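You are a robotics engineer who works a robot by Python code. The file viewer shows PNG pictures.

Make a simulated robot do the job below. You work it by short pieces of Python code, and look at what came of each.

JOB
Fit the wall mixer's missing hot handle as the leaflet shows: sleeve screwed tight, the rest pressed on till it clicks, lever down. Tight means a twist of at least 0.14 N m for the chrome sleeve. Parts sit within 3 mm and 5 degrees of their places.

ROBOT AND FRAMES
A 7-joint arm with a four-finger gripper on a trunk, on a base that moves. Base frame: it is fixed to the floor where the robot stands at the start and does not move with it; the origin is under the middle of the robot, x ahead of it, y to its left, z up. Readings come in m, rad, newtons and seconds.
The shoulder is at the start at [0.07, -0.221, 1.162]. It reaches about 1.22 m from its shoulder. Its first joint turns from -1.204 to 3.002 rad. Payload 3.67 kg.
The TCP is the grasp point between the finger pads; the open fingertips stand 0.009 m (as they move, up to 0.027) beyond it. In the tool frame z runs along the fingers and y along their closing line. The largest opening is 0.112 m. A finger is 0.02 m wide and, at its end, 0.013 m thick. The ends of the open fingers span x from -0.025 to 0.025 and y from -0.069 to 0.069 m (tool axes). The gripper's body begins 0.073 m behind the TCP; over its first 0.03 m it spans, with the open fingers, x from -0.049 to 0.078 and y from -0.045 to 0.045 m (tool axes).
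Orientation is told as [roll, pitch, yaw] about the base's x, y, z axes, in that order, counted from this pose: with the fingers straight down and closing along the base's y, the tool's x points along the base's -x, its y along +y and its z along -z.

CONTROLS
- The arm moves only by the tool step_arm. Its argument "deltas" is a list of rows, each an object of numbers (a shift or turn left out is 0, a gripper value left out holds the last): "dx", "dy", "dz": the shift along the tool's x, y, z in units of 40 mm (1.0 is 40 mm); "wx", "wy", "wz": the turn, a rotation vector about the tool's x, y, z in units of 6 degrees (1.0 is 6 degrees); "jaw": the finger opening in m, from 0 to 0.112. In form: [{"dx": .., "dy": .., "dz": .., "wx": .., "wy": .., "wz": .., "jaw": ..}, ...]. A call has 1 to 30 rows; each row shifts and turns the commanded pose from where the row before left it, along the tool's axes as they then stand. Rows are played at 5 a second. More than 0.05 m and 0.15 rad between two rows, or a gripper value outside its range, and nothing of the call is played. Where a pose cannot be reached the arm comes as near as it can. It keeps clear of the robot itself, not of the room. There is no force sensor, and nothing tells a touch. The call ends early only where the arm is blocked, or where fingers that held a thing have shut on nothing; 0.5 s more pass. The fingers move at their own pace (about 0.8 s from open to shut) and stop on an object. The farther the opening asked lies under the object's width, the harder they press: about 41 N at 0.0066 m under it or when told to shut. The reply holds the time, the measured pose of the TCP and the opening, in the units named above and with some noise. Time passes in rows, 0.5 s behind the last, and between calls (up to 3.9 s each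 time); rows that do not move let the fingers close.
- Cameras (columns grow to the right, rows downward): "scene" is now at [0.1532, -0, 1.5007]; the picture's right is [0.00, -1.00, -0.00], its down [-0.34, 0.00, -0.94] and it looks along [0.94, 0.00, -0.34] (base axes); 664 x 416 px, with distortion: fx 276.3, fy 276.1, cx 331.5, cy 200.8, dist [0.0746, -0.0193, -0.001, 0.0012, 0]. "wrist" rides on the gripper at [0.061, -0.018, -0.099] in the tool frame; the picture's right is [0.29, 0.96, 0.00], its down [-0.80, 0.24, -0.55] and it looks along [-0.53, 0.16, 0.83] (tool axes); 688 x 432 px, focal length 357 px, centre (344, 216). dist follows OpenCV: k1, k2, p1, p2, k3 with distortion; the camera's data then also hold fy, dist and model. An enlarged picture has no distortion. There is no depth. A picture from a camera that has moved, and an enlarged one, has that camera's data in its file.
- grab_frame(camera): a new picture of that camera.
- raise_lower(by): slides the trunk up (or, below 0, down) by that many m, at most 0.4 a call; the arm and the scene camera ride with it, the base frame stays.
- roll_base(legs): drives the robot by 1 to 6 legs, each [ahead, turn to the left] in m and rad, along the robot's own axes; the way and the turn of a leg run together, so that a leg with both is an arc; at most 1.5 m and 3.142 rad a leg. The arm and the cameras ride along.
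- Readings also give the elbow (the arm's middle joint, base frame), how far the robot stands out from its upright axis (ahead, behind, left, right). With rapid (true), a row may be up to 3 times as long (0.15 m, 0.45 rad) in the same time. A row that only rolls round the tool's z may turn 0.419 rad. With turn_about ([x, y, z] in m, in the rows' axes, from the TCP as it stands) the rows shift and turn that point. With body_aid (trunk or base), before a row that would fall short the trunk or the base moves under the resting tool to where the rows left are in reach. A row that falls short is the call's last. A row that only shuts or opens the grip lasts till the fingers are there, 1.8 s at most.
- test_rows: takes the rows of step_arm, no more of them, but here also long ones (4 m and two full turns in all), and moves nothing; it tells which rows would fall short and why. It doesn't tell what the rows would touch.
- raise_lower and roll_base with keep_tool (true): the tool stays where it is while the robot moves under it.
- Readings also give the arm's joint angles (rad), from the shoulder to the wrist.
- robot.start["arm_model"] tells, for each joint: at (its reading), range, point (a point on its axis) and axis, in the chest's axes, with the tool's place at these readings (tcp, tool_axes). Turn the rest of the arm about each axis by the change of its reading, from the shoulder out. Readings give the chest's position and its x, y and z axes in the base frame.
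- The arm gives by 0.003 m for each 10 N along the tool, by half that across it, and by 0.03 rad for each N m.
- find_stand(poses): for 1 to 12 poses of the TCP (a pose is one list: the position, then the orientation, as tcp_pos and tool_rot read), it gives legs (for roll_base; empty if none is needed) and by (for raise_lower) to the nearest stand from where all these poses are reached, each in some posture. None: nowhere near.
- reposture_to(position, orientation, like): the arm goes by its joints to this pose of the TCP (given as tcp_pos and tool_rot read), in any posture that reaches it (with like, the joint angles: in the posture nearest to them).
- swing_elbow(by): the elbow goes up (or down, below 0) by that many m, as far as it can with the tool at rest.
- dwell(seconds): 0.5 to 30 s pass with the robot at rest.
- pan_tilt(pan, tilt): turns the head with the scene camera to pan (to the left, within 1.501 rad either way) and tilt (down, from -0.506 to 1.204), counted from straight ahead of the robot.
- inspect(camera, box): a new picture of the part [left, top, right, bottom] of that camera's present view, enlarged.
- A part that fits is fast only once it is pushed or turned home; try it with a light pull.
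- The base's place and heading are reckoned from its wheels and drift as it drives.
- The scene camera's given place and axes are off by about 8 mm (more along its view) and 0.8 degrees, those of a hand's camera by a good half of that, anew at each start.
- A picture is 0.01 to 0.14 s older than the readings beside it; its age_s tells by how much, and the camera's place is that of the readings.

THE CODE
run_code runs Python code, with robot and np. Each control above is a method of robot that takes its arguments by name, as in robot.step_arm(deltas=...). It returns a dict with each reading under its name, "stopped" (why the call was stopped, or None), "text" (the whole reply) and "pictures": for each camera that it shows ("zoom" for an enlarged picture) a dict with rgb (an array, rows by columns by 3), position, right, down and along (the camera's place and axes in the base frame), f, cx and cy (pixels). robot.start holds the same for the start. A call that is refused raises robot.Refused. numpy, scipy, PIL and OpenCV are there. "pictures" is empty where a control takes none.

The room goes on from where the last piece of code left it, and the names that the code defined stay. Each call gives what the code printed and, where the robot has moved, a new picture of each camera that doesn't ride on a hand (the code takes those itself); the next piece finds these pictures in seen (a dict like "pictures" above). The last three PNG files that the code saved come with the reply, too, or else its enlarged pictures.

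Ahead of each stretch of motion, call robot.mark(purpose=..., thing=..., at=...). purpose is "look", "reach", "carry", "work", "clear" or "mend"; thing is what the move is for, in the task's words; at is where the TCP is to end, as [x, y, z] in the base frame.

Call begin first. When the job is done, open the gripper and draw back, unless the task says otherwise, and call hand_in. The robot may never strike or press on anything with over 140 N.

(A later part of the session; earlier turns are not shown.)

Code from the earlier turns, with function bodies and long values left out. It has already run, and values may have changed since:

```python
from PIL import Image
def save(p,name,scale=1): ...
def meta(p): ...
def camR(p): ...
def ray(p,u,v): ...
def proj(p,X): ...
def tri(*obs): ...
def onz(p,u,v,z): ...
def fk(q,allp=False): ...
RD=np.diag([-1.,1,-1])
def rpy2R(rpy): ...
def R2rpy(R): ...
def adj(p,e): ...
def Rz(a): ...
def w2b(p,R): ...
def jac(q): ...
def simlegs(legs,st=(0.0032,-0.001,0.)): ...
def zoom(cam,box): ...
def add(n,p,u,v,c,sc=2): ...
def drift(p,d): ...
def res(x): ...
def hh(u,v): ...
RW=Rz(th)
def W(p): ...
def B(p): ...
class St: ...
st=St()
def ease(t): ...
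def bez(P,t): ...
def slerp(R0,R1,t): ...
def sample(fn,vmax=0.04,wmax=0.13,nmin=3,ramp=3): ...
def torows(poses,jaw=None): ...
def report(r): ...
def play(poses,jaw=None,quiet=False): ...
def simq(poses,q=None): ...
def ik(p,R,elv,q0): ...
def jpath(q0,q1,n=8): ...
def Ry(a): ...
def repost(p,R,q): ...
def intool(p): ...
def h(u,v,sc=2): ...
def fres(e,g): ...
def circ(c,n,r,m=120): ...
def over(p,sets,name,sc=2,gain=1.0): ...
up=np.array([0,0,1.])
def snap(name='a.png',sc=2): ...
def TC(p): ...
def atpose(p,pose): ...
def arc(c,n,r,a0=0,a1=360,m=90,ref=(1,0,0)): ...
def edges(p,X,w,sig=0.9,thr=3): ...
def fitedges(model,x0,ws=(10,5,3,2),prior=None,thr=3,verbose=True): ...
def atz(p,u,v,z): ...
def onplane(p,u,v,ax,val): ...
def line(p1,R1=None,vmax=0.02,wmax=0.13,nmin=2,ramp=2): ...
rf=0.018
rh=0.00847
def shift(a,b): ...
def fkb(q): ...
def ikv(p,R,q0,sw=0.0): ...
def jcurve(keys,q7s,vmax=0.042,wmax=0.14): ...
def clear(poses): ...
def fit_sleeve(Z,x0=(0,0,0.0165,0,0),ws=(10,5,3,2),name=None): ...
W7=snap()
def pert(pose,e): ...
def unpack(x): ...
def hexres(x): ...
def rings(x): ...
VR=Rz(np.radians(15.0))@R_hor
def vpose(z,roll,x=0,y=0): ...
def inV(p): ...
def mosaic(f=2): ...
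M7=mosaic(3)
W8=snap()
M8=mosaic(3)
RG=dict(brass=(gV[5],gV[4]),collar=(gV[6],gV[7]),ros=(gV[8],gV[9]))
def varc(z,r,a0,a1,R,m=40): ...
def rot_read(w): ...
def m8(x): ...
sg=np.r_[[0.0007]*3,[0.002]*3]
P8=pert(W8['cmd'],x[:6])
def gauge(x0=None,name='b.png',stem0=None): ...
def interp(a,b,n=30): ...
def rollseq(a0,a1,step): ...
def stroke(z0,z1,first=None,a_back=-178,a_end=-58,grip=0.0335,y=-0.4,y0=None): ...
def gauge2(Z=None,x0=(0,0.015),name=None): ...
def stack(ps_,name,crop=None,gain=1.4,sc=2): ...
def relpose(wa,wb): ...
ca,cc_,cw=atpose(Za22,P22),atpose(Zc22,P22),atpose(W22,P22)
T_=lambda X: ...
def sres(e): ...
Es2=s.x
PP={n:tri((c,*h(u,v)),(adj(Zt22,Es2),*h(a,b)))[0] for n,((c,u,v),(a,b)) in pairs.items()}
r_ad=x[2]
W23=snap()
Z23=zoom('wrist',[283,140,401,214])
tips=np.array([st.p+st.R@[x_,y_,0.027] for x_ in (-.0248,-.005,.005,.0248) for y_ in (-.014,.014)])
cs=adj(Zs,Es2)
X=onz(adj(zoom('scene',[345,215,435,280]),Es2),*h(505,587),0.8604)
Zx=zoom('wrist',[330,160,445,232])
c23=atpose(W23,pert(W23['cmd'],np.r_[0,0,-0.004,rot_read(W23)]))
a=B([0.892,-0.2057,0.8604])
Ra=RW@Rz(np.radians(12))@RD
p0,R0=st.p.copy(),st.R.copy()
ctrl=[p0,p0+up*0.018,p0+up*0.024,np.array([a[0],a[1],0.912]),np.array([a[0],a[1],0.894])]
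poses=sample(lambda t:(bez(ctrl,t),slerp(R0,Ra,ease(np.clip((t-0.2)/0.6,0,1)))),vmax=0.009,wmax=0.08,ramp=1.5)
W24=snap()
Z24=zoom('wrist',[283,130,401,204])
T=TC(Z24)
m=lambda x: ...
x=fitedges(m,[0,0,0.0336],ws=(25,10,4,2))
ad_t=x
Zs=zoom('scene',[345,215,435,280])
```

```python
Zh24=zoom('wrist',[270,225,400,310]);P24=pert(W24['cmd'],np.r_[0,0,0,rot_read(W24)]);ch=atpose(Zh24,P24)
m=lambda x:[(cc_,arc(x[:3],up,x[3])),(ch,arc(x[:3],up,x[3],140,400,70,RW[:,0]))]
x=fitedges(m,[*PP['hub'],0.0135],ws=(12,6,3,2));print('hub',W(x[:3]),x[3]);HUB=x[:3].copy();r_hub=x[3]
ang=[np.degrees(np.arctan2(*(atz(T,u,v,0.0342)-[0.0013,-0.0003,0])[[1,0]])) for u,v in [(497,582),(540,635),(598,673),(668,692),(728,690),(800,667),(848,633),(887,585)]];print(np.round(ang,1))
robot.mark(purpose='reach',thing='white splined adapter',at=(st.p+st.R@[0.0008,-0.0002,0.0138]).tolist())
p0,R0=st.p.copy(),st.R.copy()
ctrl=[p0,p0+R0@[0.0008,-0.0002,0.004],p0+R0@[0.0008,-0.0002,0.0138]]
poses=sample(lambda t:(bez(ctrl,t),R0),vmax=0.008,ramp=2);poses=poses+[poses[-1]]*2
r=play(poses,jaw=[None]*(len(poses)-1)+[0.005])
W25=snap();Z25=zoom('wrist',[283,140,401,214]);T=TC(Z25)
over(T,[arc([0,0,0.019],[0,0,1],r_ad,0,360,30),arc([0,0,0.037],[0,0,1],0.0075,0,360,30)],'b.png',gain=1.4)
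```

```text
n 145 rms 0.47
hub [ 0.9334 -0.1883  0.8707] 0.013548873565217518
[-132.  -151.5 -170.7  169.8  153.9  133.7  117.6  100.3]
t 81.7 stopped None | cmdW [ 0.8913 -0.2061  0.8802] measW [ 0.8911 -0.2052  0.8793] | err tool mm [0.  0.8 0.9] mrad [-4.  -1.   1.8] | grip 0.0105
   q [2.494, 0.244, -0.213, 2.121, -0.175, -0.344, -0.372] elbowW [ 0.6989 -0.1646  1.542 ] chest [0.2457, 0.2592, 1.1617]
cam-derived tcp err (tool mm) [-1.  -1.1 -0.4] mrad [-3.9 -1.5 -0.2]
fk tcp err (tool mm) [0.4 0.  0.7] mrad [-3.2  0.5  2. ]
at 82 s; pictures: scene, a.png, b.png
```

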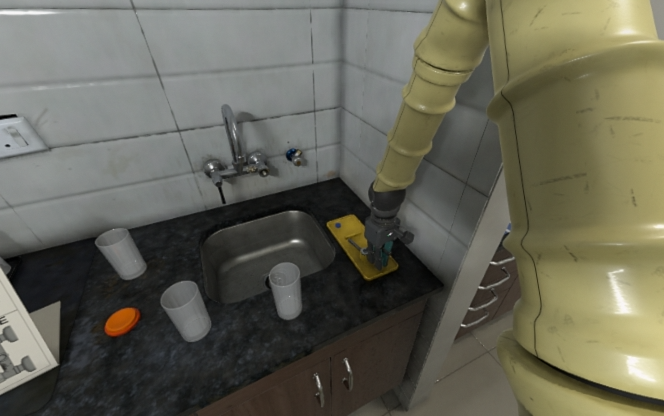

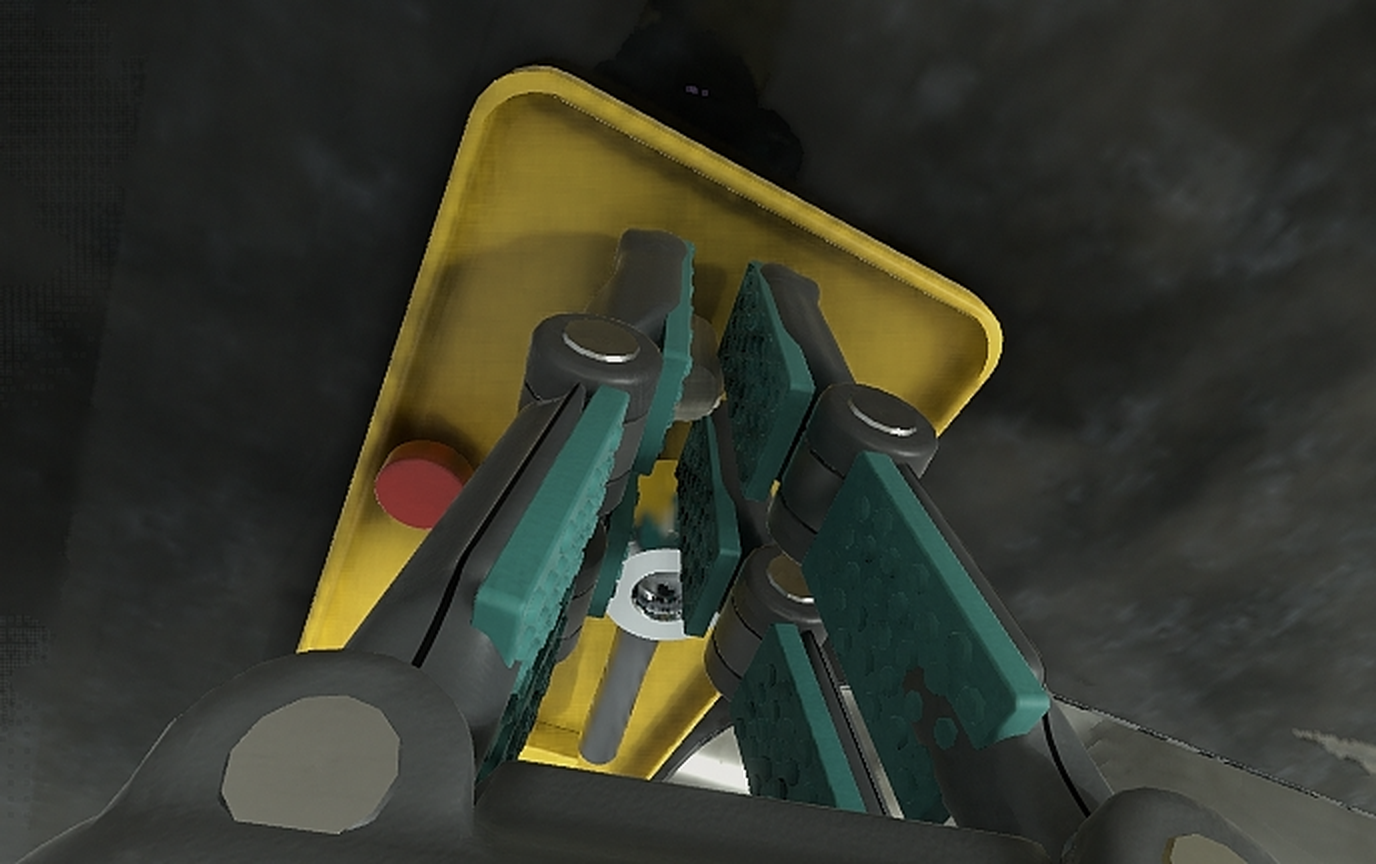

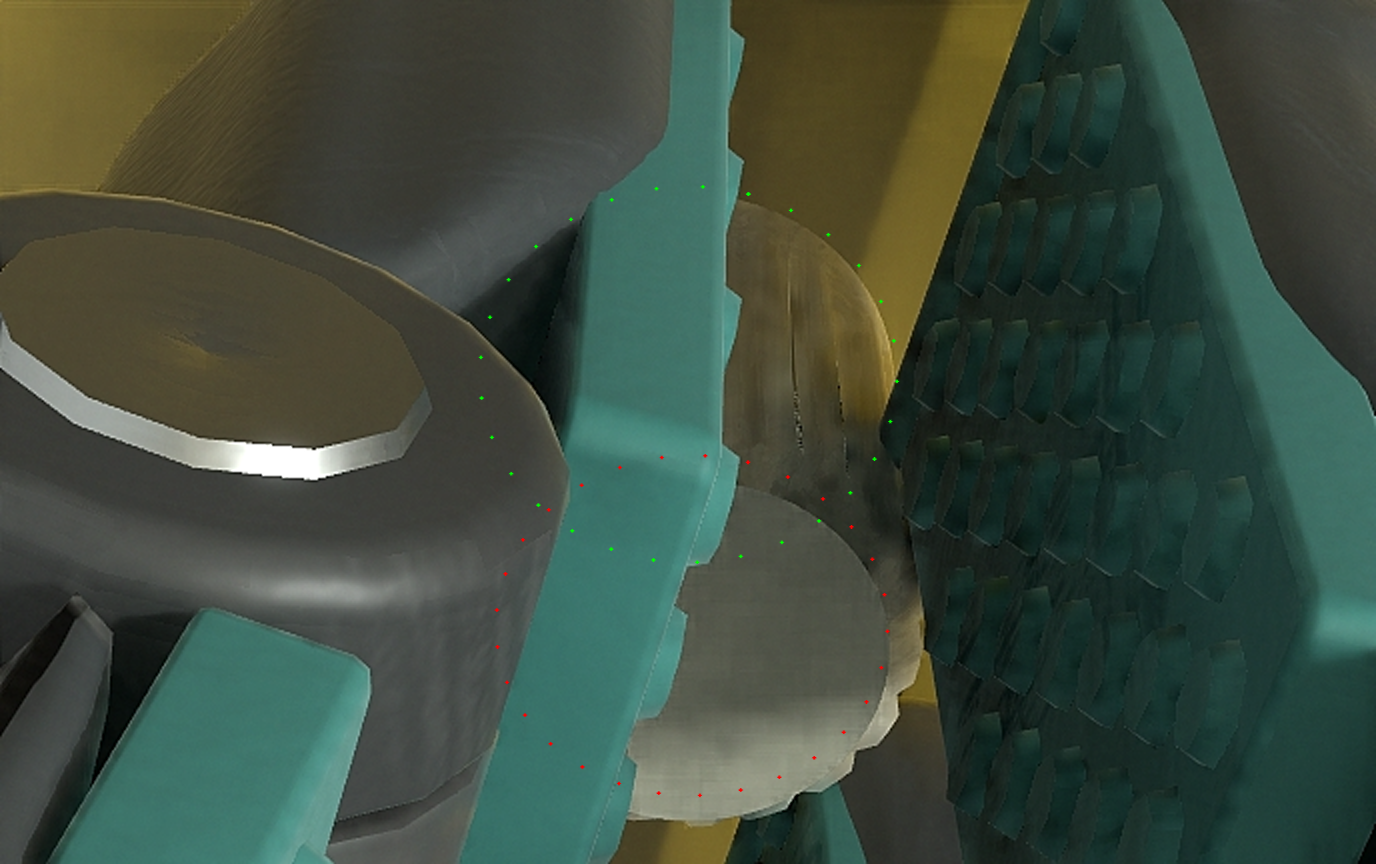

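```python
def fit_ad(Z,x0=(0,0,0.0173),name=None,ws=(10,5,3,2)):
    T=TC(Z)
    m=lambda x:[(T,arc([0,x[0],x[1]],[0,0,1],r_ad,10,170,50)),(T,arc([0,x[0],x[2]],[0,0,1],0.0074,5,60,30))]
    x=fitedges(m,[x0[1],x0[2],x0[2]+0.019],ws=ws,thr=1.0,verbose=False);print('adapter y, top z, end z',x*1000)
    if name: over(T,[X for _,X in m(x)],name,gain=1.4)
    return x
xa=fit_ad(Z25)
ang=[np.degrees(np.arctan2(*(atz(T,u,v,xa[1]+0.0022))[[1,0]])) for u,v in [(920,668),(890,733),(848,780),(775,812),(700,824),(635,819)]];print(np.round(ang,1),np.round(np.mod(ang,18),1))
for roll in (8.4,26.4,44.4):
    pS,RS=vpose(-70,roll,0,-0.3)
    keys=[(st.p,st.R),(st.p+[0,0,0.07],st.R),(st.p+B([0.03,0.0,0.16]),st.R),(B([1.17,-0.06,1.02]),RW@Ry(-1.15)@RD@Rz(np.radians(roll*.8))),(pS,RS)]
    poses,Q=jcurve(keys,[(-.35,-.5),(-.5,-.5),(-.6,-.5),(.8,.3),(1.2,.4)])
    o=simq(poses);print(roll,len(poses),o[-1],min(x[1][1] for x in o))
clear(poses)
```

```text
adapter y, top z, end z [-0.022  17.4073 36.4482]
[ 87.5 107.1 123.4 143.  161.7 177.6] [15.5 17.1 15.4 17.  17.7 15.6]
8.4 16 (array([ 2.1942,  0.0568,  0.1389,  1.8519,  0.013 ,  1.2236, -0.0039]), array([ 0.8119, -0.0626,  1.4357]), array([1.009 , 0.0059, 1.0018])) -0.1670432056104989
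26.4 17 (array([ 2.1724,  0.1706,  0.2378,  1.8519, -0.0265,  1.2228,  0.1776]), array([ 0.8122, -0.1179,  1.4233]), array([1.009 , 0.0059, 1.0018])) -0.16706955925833514
44.4 18 (array([ 2.1402,  0.2767,  0.337 ,  1.8519, -0.0639,  1.2174,  0.3651]), array([ 0.8104, -0.1685,  1.4042]), array([1.009 , 0.0059, 1.0018])) -0.17239443235160234
tcp [ 0.892 -0.206  0.89 ] z [ 0. -0. -1.] glass: wr 0.278 body 0.241 cam 0.276 | spout: body 0.411 cam 0.475 | wall: cam 0.095 wr 0.128
tcp [ 0.897 -0.206  0.912] z [ 0.01 -0.   -1.  ] glass: wr 0.290 body 0.245 cam 0.278 | spout: body 0.403 cam 0.467 | wall: cam 0.095 wr 0.129
tcp [ 0.917 -0.204  0.942] z [ 0.05 -0.02 -1.  ] glass: wr 0.304 body 0.252 cam 0.278 | spout: body 0.384 cam 0.448 | wall: cam 0.101 wr 0.134
tcp [ 0.952 -0.2    0.961] z [ 0.15 -0.05 -0.99] glass: wr 0.307 body 0.254 cam 0.269 | spout: body 0.360 cam 0.422 | wall: cam 0.114 wr 0.146
tcp [ 0.986 -0.193  0.969] z [ 0.26 -0.08 -0.96] glass: wr 0.302 body 0.253 cam 0.256 | spout: body 0.337 cam 0.396 | wall: cam 0.128 wr 0.159
tcp [ 1.019 -0.183  0.975] z [ 0.36 -0.1  -0.93] glass: wr 0.292 body 0.251 cam 0.242 | spout: body 0.314 cam 0.371 | wall: cam 0.144 wr 0.173
tcp [ 1.051 -0.172  0.979] z [ 0.47 -0.11 -0.88] glass: wr 0.280 body 0.249 cam 0.228 | spout: body 0.292 cam 0.345 | wall: cam 0.161 wr 0.187
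tcp [ 1.081 -0.158  0.983] z [ 0.56 -0.11 -0.82] glass: wr 0.266 body 0.246 cam 0.215 | spout: body 0.270 cam 0.319 | wall: cam 0.179 wr 0.201
tcp [ 1.108 -0.143  0.986] z [ 0.65 -0.11 -0.75] glass: wr 0.251 body 0.243 cam 0.205 | spout: body 0.249 cam 0.294 | wall: cam 0.199 wr 0.216
tcp [ 1.133 -0.126  0.99 ] z [ 0.73 -0.1  -0.67] glass: wr 0.235 body 0.240 cam 0.197 | spout: body 0.228 cam 0.270 | wall: cam 0.219 wr 0.230
tcp [ 1.156 -0.107  0.994] z [ 0.8  -0.08 -0.59] glass: wr 0.218 body 0.237 cam 0.191 | spout: body 0.208 cam 0.247 | wall: cam 0.240 wr 0.245
tcp [ 1.175 -0.088  0.998] z [ 0.86 -0.06 -0.5 ] glass: wr 0.200 body 0.234 cam 0.189 | spout: body 0.190 cam 0.226 | wall: cam 0.262 wr 0.260
tcp [ 1.192 -0.068  1.001] z [ 0.91 -0.04 -0.4 ] glass: wr 0.182 body 0.232 cam 0.190 | spout: body 0.173 cam 0.208 | wall: cam 0.285 wr 0.276
tcp [ 1.206 -0.048  1.004] z [ 0.95 -0.02 -0.3 ] glass: wr 0.164 body 0.228 cam 0.193 | spout: body 0.158 cam 0.193 | wall: cam 0.308 wr 0.291
tcp [ 1.216 -0.027  1.005] z [ 0.98 -0.   -0.2 ] glass: wr 0.145 body 0.225 cam 0.198 | spout: body 0.146 cam 0.182 | wall: cam 0.331 wr 0.308
tcp [ 1.224 -0.009  1.005] z [ 1.    0.01 -0.1 ] glass: wr 0.129 body 0.222 cam 0.204 | spout: body 0.140 cam 0.177 | wall: cam 0.353 wr 0.324
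tcp [1.229 0.003 1.003] z [ 1.    0.01 -0.03] glass: wr 0.121 body 0.221 cam 0.210 | spout: body 0.138 cam 0.178 | wall: cam 0.366 wr 0.335
tcp [1.23  0.008 1.002] z [ 1.    0.01 -0.  ] glass: wr 0.118 body 0.221 cam 0.212 | spout: body 0.138 cam 0.179 | wall: cam 0.372 wr 0.340
at 82 s; pictures: none, as the robot has not moved
```

```python
roll=37.6
pS,RS=vpose(-70,roll,0,-0.3)
keys=[(st.p,st.R),(st.p+[0,0,0.08],st.R),(st.p+B([0.02,0.0,0.16]),st.R),(B([1.17,-0.06,1.02]),RW@Ry(-1.15)@RD@Rz(np.radians(roll*.8))),(pS,RS)]
poses,Q=jcurve(keys,[(-.35,-.5),(-.5,-.5),(-.6,-.5),(.8,.3),(1.2,.4)])
robot.mark(purpose='carry',thing='white splined adapter',at=vpose(-43,0)[0].tolist())
r=play(poses)
W26=snap();Z26=zoom('wrist',[260,100,430,215]);save(Z26,'b.png',2);fit_ad(zoom('wrist',[283,140,401,214]))
Zs26=zoom('scene',[215,140,325,209]);save(Zs26,'c.png',2)
```

```text
t 85.9 stopped None | cmdW [1.2304 0.0082 1.0018] measW [1.2316 0.0095 1.0022] | err tool mm [0.5 1.3 1.2] mrad [-0.2 -0.   0.6] | grip 0.0105
   q [2.155, 0.236, 0.298, 1.854, -0.047, 1.22, 0.297] elbowW [ 0.8111 -0.1516  1.4124] chest [0.2458, 0.2593, 1.1617]
cam-derived tcp err (tool mm) [0.1 1.  1.3] mrad [-0.8 -1.4  1.7]
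fk tcp err (tool mm) [ 0.2 -0.2 -0.6] mrad [2.3 0.8 2.4]
adapter y, top z, end z [-0.0983 17.3703 36.4063]
at 86 s; pictures: scene, a.png, b.png, c.png
```

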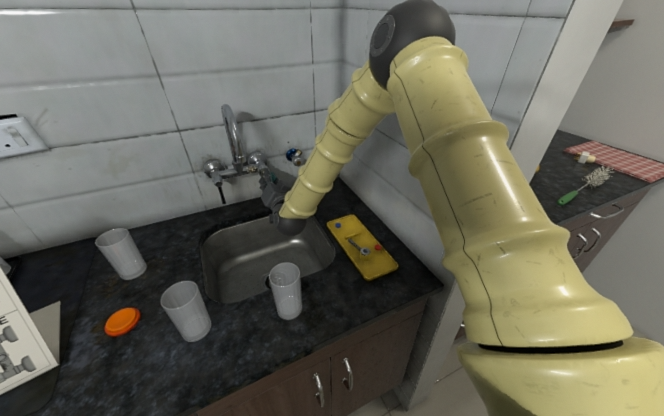

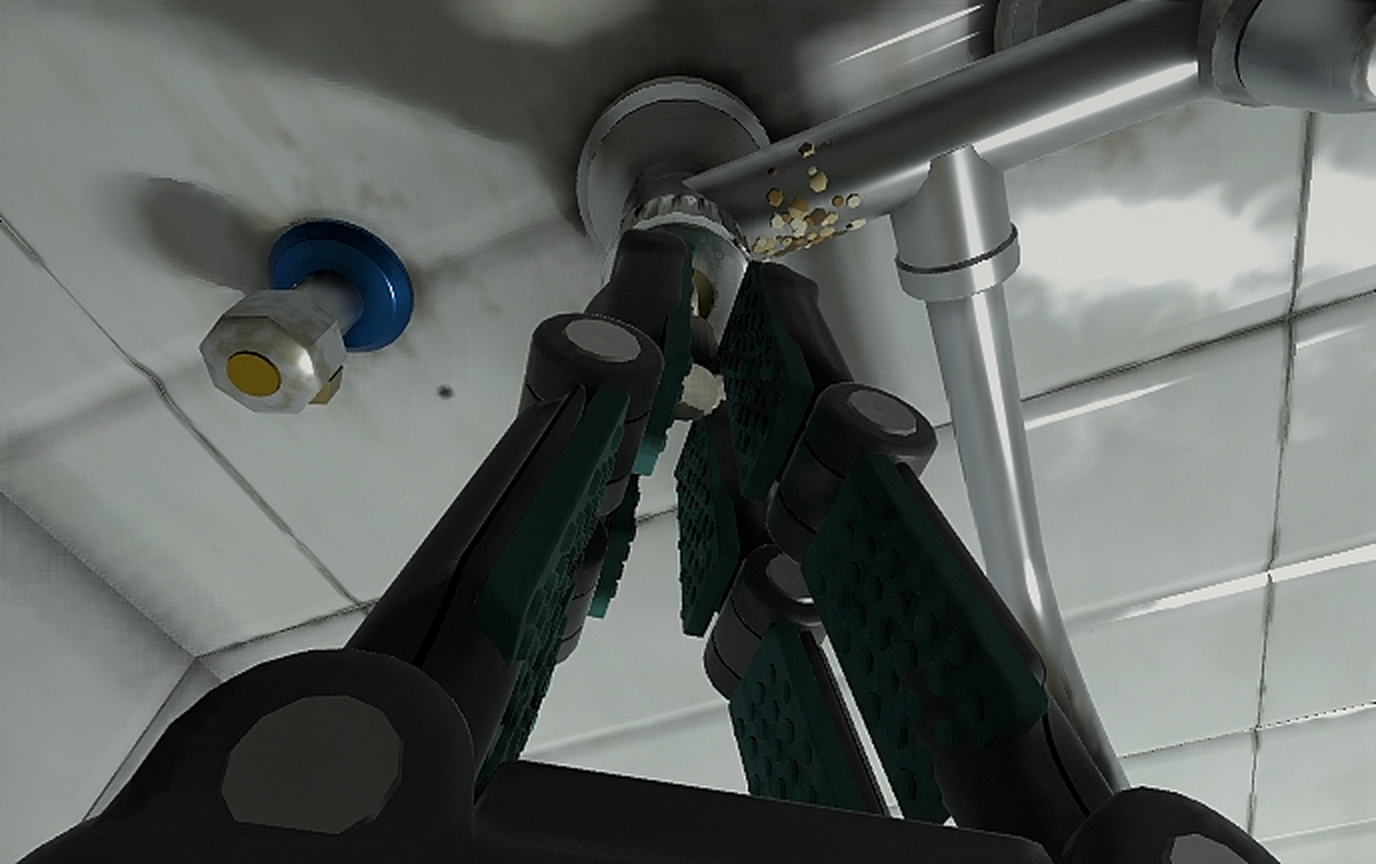

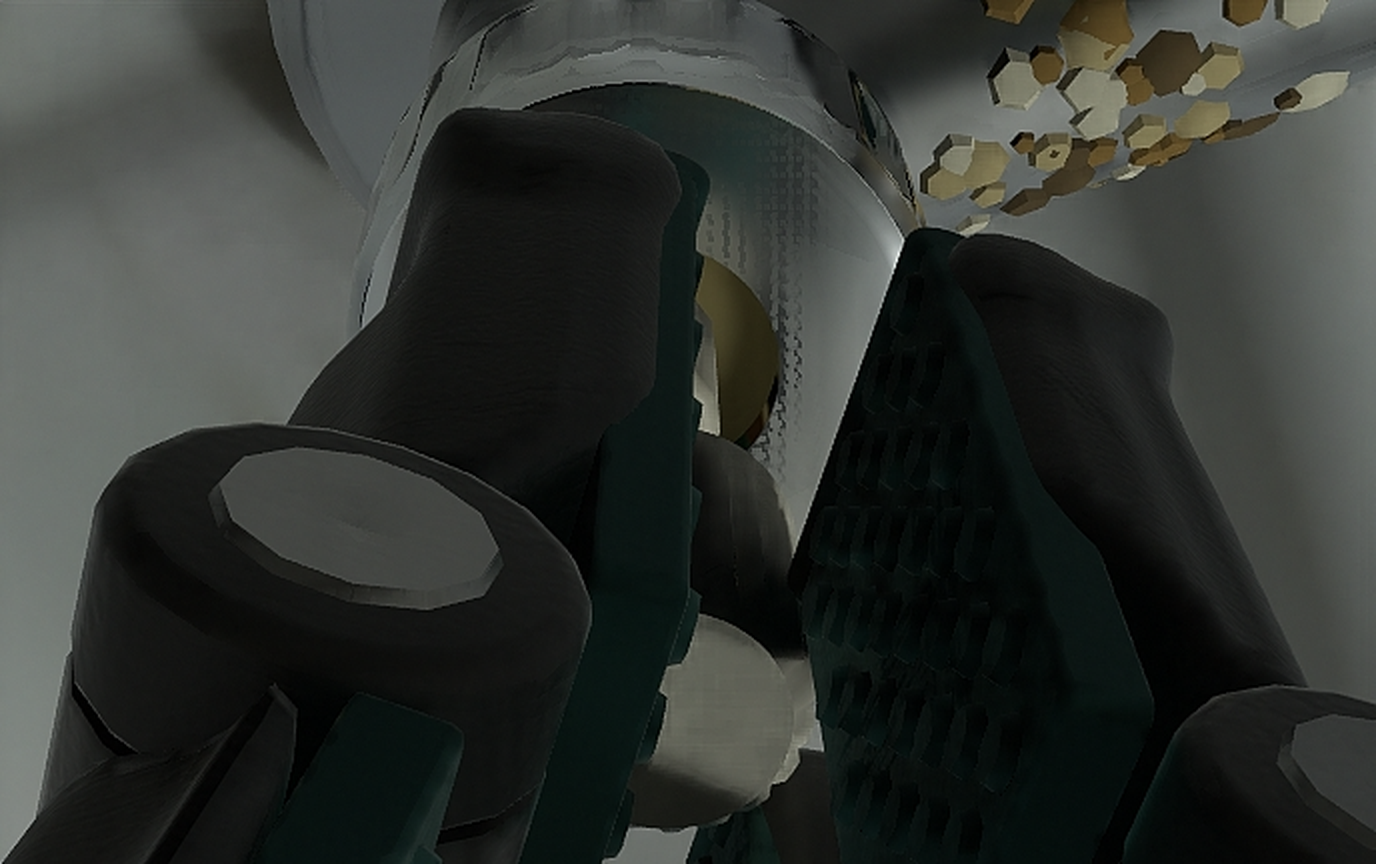

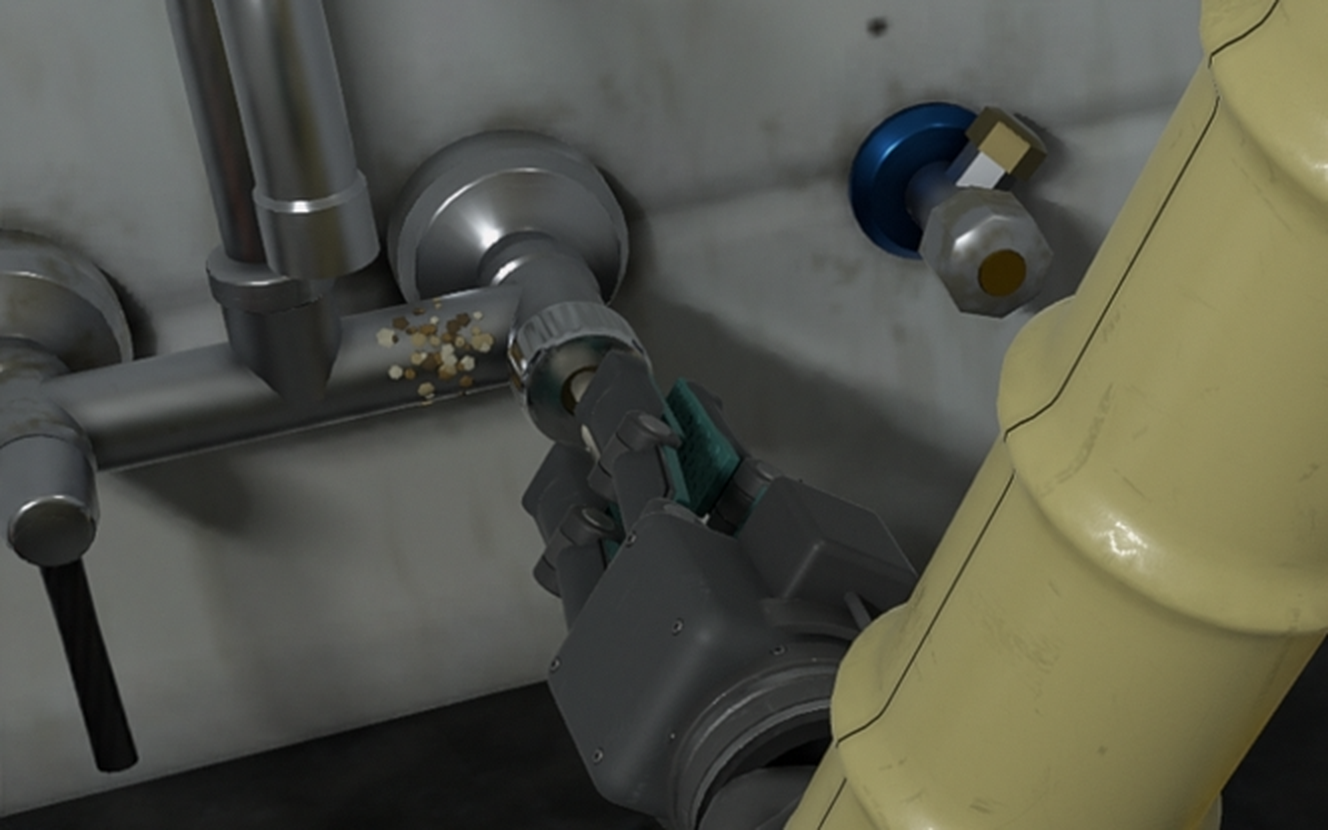

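```python
M26=mosaic(3);M26['read']=W26['read']
SLZ=-0.0108
DISC=tri((atpose(W7,M7['pose']),*h(1103,316)),(atpose(W8,P8),*h(1154,425)),(atpose(W26,W26['cmd']),*h(254,375)));print(inV(DISC[0]),DISC[1])
DOT=tri((atpose(W7,M7['pose']),*h(1039,90)),(atpose(W8,P8),*h(1096,156)),(atpose(W26,W26['cmd']),*h(446,392)));print(inV(DOT[0]),DOT[1])
def sleeve_arcs(c,R,a_face=(-25,60),a_hole=(40,110),a_back=(-55,55),a_ros=(-100,55),dz=0):
    out=[]
    if a_face: out.append((c,varc(SLZ+dz,rf,*a_face,R)))
    if a_hole: out.append((c,varc(SLZ+dz,rh,*a_hole,R,25)))
    if a_back: out.append((c,varc(SLZ+dz+0.0192,0.019,*a_back,R,25)))
    if a_ros: out.append((c,varc(*RG['ros'],*a_ros,R,25)))
    return out
e26=np.r_[0,0,0,rot_read(W26)]
def mm(x):
    P_=pert(W26['cmd'],x[:6]);c=atpose(M26,P_);D=arc(x[6:9],VR[:,2],x[9],0,360,40,up)
    return sleeve_arcs(c,P_[1])+[(c,D),(atpose(M7,M7['pose']),D),(atpose(M8,P8),D)]
x=fitedges(mm,np.r_[0,0.001,0,e26[3:],DISC[0],0.0075],ws=(6,4,2,2),prior=lambda x:1.5*(x[:6]-e26)/sg,thr=1.5);print(x[:6]*1000,inV(x[6:9]),x[9])
P26=pert(W26['cmd'],x[:6]);DISCP,DISCR=x[6:9].copy(),x[9]
print('tcp in V',inV(P26[0]),'adapter end in V',inV(P26[0]+P26[1][:,2]*0.0364))
over(mm(x)[0][0],[X for _,X in mm(x)[:5]],'a.png',sc=2,gain=1.5);Image.open('a.png').crop((600,160,2700,1400)).resize((1400,827)).save('a.png')
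```

```text
[  11.5332 -136.4153   26.1087] [0.0007, 0.0002, 0.0008]
[ -43.573  -124.6983   96.1831] [0.0008, 0.0001, 0.0008]
n 237 rms 0.48
[-0.4431  1.5666 -0.1381 -1.4133  1.312   0.335 ] [  10.8775 -134.534    24.2621] 0.007934771532697402
tcp in V [ -1.3069   0.6708 -70.1381] adapter end in V [ -1.3005   0.7407 -33.7382]
at 86 s; pictures: a.png
```

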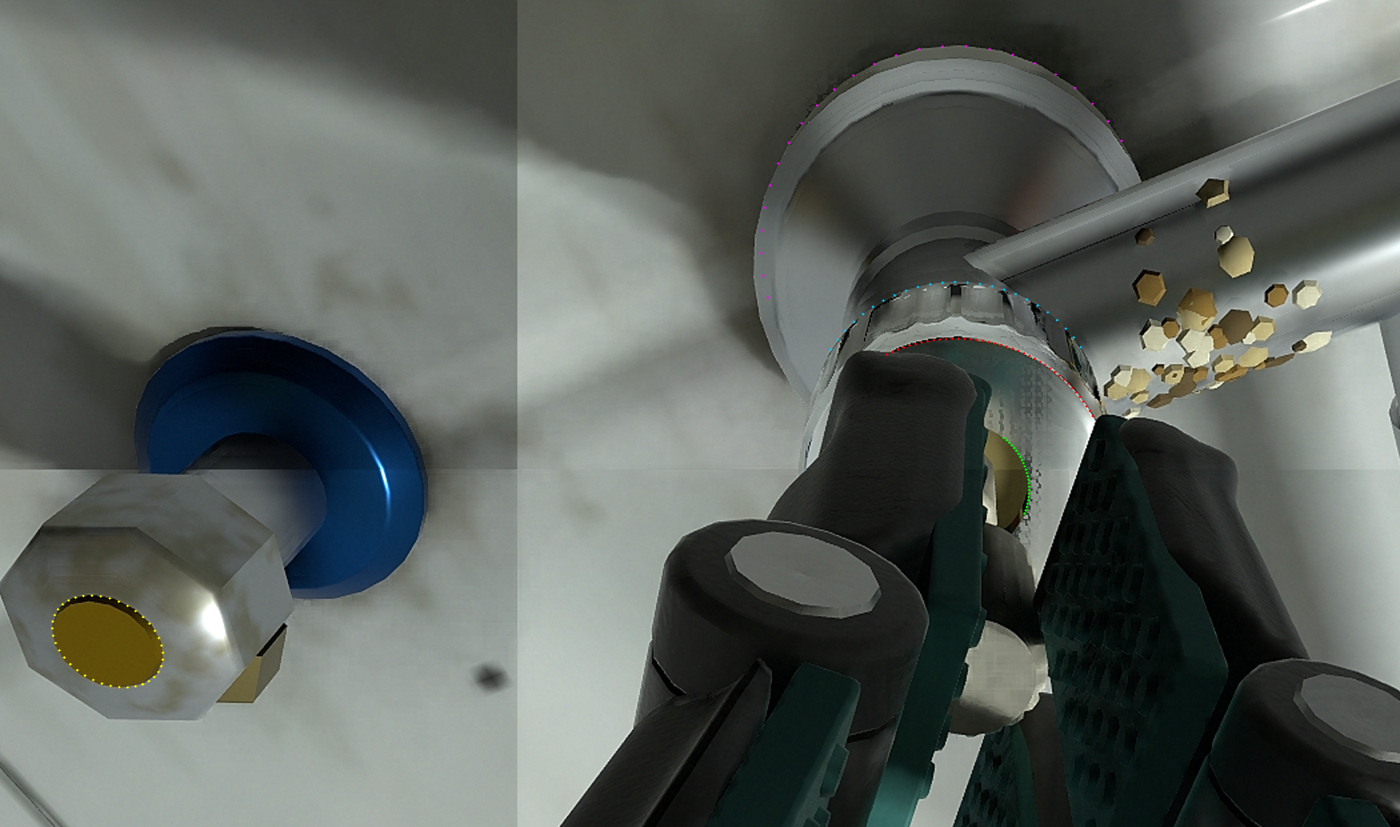

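```python
def vgo(z,x,y,roll,vmax=0.006,lead=0.4):
    p0,R0=st.p.copy(),st.R.copy();z0=inV(p0)[2];p1,R1=vpose(z,roll,x,y)
    ctrl=[p0,vpose(z0+(z-z0)*lead,roll,x,y)[0],p1]
    return sample(lambda t:(bez(ctrl,t),slerp(R0,R1,t)),vmax=vmax,ramp=1.5,nmin=2)
def locate(w,arcs,disc=True,x0=None,name='b.png',tip=0.0364,zsig=0.0007,ws=(6,4,2,2)):
    M=mosaic(3);e=np.r_[0,0,0,rot_read(w)];s_=sg.copy();s_[:2]=0.001;s_[2]=zsig
    def mm(x):
        P_=pert(w['cmd'],x[:6]);c=atpose(M,P_)
        return arcs(c,P_[1])+([(c,arc(DISCP,VR[:,2],DISCR,0,360,40,up))] if disc else [])
    x=fitedges(mm,e+np.r_[np.zeros(3) if x0 is None else np.array(x0)/1000,0,0,0],ws=ws,prior=lambda x:1.5*(x-e)/s_,thr=1.5)
    P_=pert(w['cmd'],x);print('err tool',x*1000,'cmd V',inV(w['cmd'][0]),'tcp in V',inV(P_[0]),'part end in V',inV(P_[0]+P_[1]@(np.array([0,0,tip]) if np.isscalar(tip) else tip)))
    if name: over(mm(x)[0][0],[X for _,X in mm(x)],name,sc=2,gain=1.5);Image.open(name).crop((500,160,3700,1700)).resize((1600,770)).save(name)
    M['pose']=P_;return M
r=play(vgo(-57.5,1.1,-1.0,roll))
W27=snap(None);M27=locate(W27,lambda c,R:sleeve_arcs(c,R,a_face=(12,55),a_hole=(35,75),a_back=(-30,50)),x0=[-0.3,1.5,0])
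```

```text
t 87.1 stopped None | cmdW [1.2429 0.0076 1.0007] measW [1.243  0.008  1.0001] | err tool mm [ 0.7 -0.1  0.1] mrad [ 1.8 -0.   0.6] | grip 0.0105
   q [2.143, 0.232, 0.3, 1.82, -0.049, 1.199, 0.298] elbowW [ 0.8161 -0.1452  1.4094] chest [0.2458, 0.2593, 1.1617]
cam-derived tcp err (tool mm) [-0.6  0.6  1.4] mrad [-0.8  0.8  2.4]
fk tcp err (tool mm) [ 0.5  0.3 -0.3] mrad [0.8 0.6 1. ]
n 157 rms 0.44
err tool [-0.4463  1.2321 -0.179  -0.0352  1.7583  0.3806] cmd V [  1.1  -1.  -57.5] tcp in V [ -0.0054  -0.2961 -57.679 ] part end in V [  0.0445  -0.256  -21.2791]
at 87 s; pictures: scene, b.png
```

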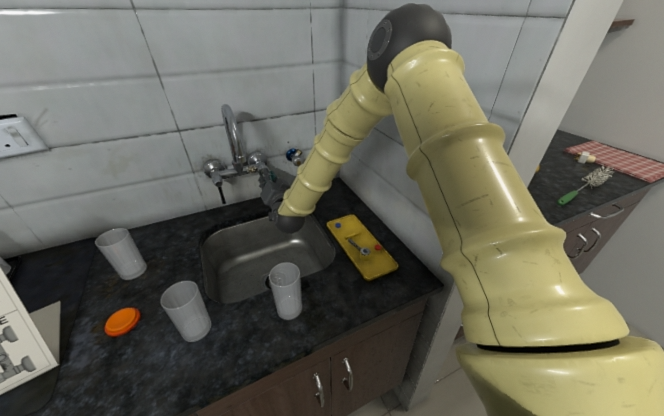

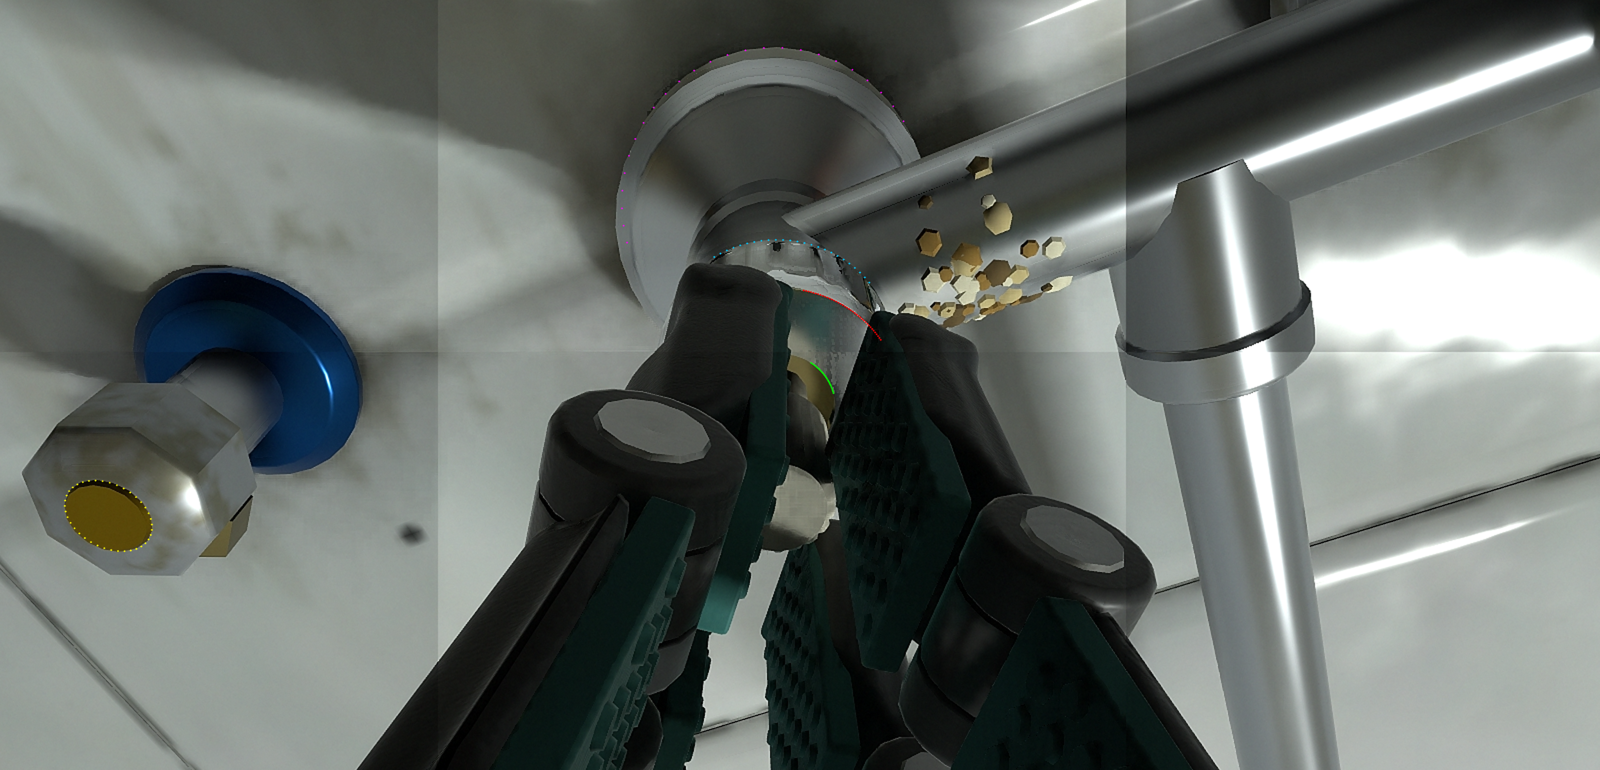

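```python
robot.mark(purpose='work',thing='white splined adapter',at=vpose(-42.7,0)[0].tolist())
r=play(vgo(-37,1.1,-0.8,roll,vmax=0.003,lead=0.1))
W28=snap(None);arcs_ad=lambda c,R:sleeve_arcs(c,R,a_face=(15,45),a_hole=None,a_back=(15,45),a_ros=(-75,55))
M28=locate(W28,arcs_ad,x0=[-0.4,1.2,-5.7],zsig=0.01,ws=(14,8,4,2,2));Z28=zoom('wrist',[283,140,401,214]);fit_ad(Z28,name='a.png')
```

```text
t 88.8 stopped None | cmdW [1.2634 0.008  1.0007] measW [1.257  0.0094 1.0018] | err tool mm [-0.   1.8 -6.4] mrad [-4.2 -0.   2.6] | grip 0.0105
   q [2.129, 0.227, 0.304, 1.777, -0.052, 1.171, 0.302] elbowW [ 0.8177 -0.1444  1.4038] chest [0.2442, 0.2601, 1.1614]
cam-derived tcp err (tool mm) [ 0.   1.  -5.1] mrad [-3.   0.8  1.7]
fk tcp err (tool mm) [ 0.9  2.  -5.8] mrad [-3.   0.1  2.6]
n 129 rms 0.44
err tool [-0.6578  1.5679 -5.8504 -4.307   1.5203  0.0121] cmd V [  1.1  -0.8 -37. ] tcp in V [ -0.3778   0.0409 -42.8504] part end in V [-0.4297  0.1989 -6.4507]
adapter y, top z, end z [-0.0667 17.2705 35.1326]
at 89 s; pictures: scene, b.png, a.png
```

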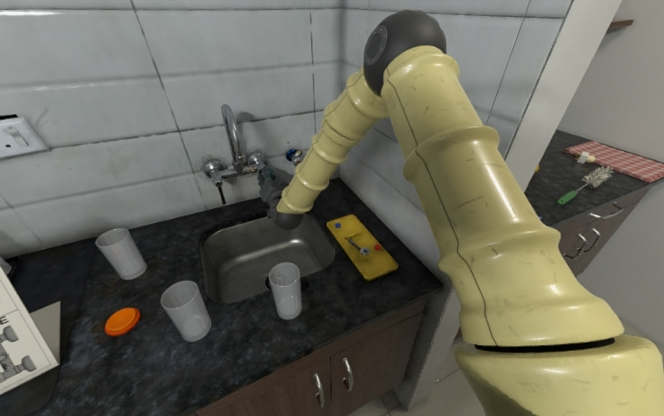

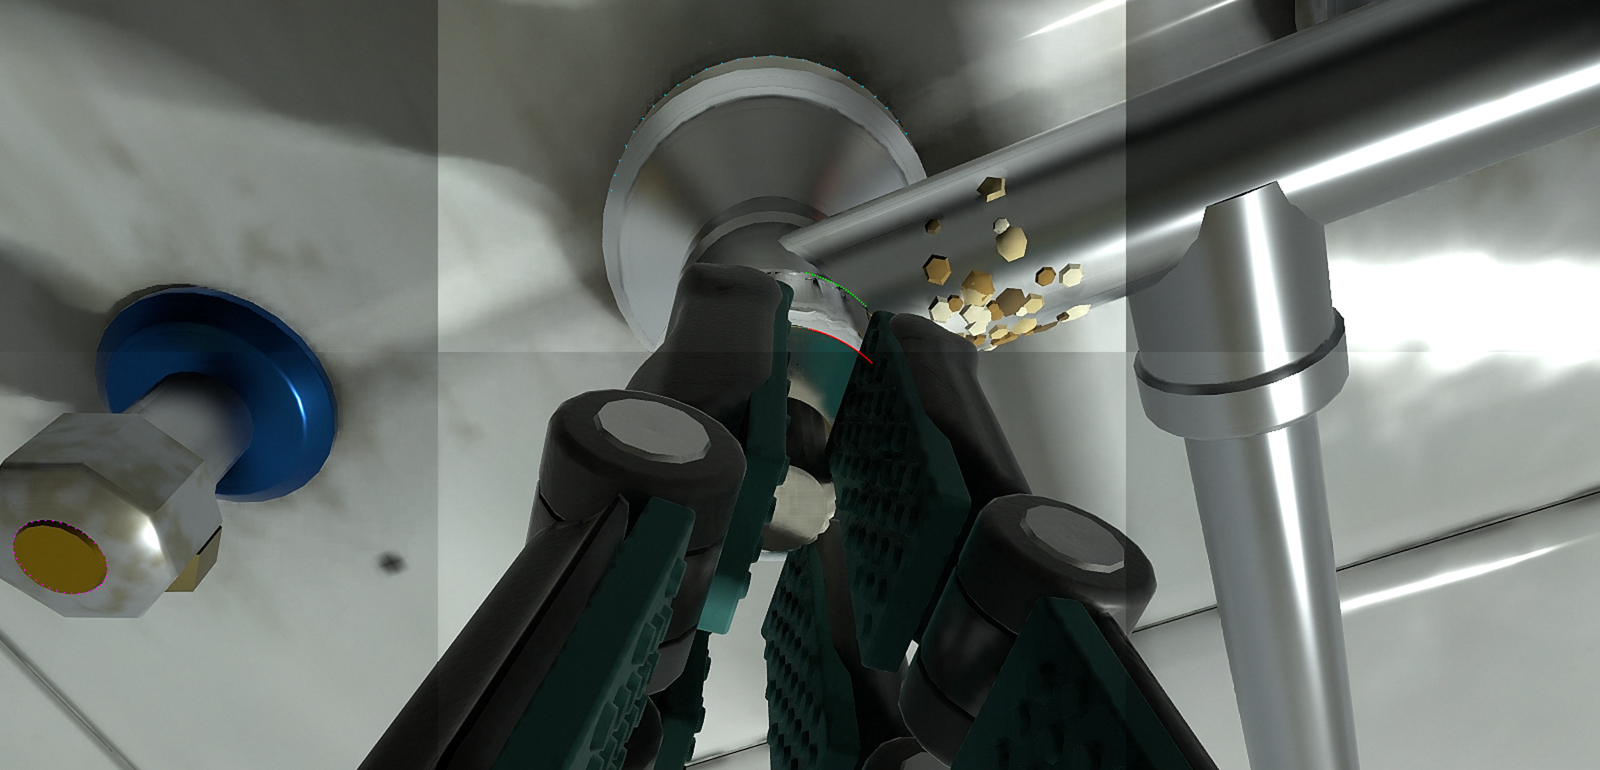

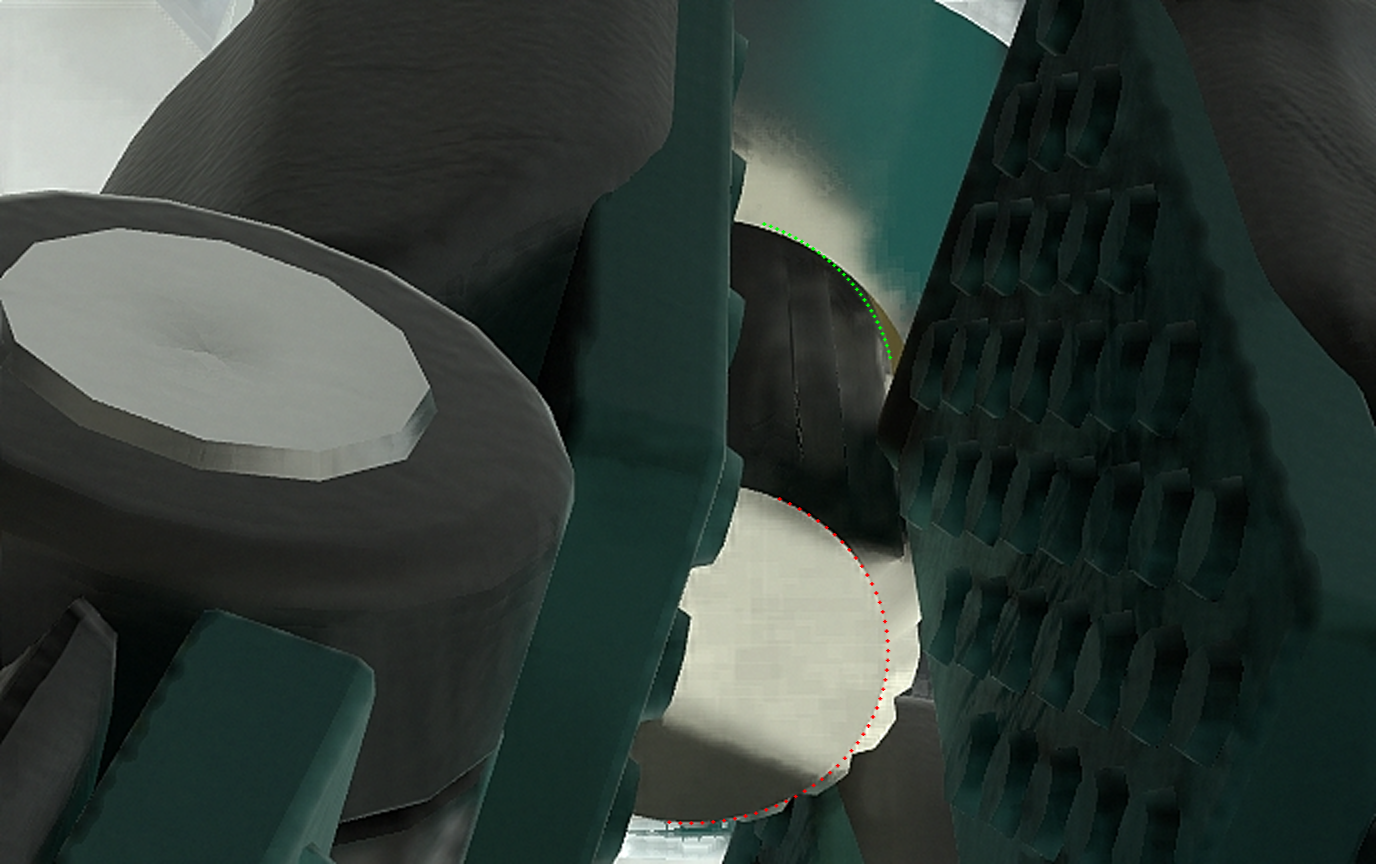

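```python
r=play(vgo(-44.7,0.9,-0.7,roll,vmax=0.003,lead=0.5))
W29=snap(None)
M29=locate(W29,arcs_ad,x0=[-0.4,1.2,1.0],zsig=0.01,ws=(10,6,4,2,2),name=None);Z29=zoom('wrist',[283,140,401,214]);fit_ad(Z29,name='a.png')
```

```text
t 89.7 stopped None | cmdW [1.2557 0.0081 1.0009] measW [1.2571 0.0095 1.0018] | err tool mm [0.1 1.7 1.4] mrad [-5.4 -0.6 -0.4] | grip 0.0105
   q [2.131, 0.227, 0.302, 1.78, -0.054, 1.175, 0.3] elbowW [ 0.8193 -0.1401  1.4042] chest [0.2464, 0.2592, 1.1607]
cam-derived tcp err (tool mm) [0.1 0.8 2.7] mrad [-3.7  0.6  0.1]
fk tcp err (tool mm) [0.7 0.  2.7] mrad [-4.8 -0.7 -1.7]
n 132 rms 0.42
err tool [-0.5013  1.3315  1.855  -5.1919  1.0411 -1.815 ] cmd V [  0.9  -0.7 -44.7] tcp in V [ -0.3096   0.0491 -42.845 ] part end in V [-0.3947  0.222  -6.4455]
adapter y, top z, end z [-0.0894 17.1713 35.0239]
at 90 s; pictures: scene, a.png
```

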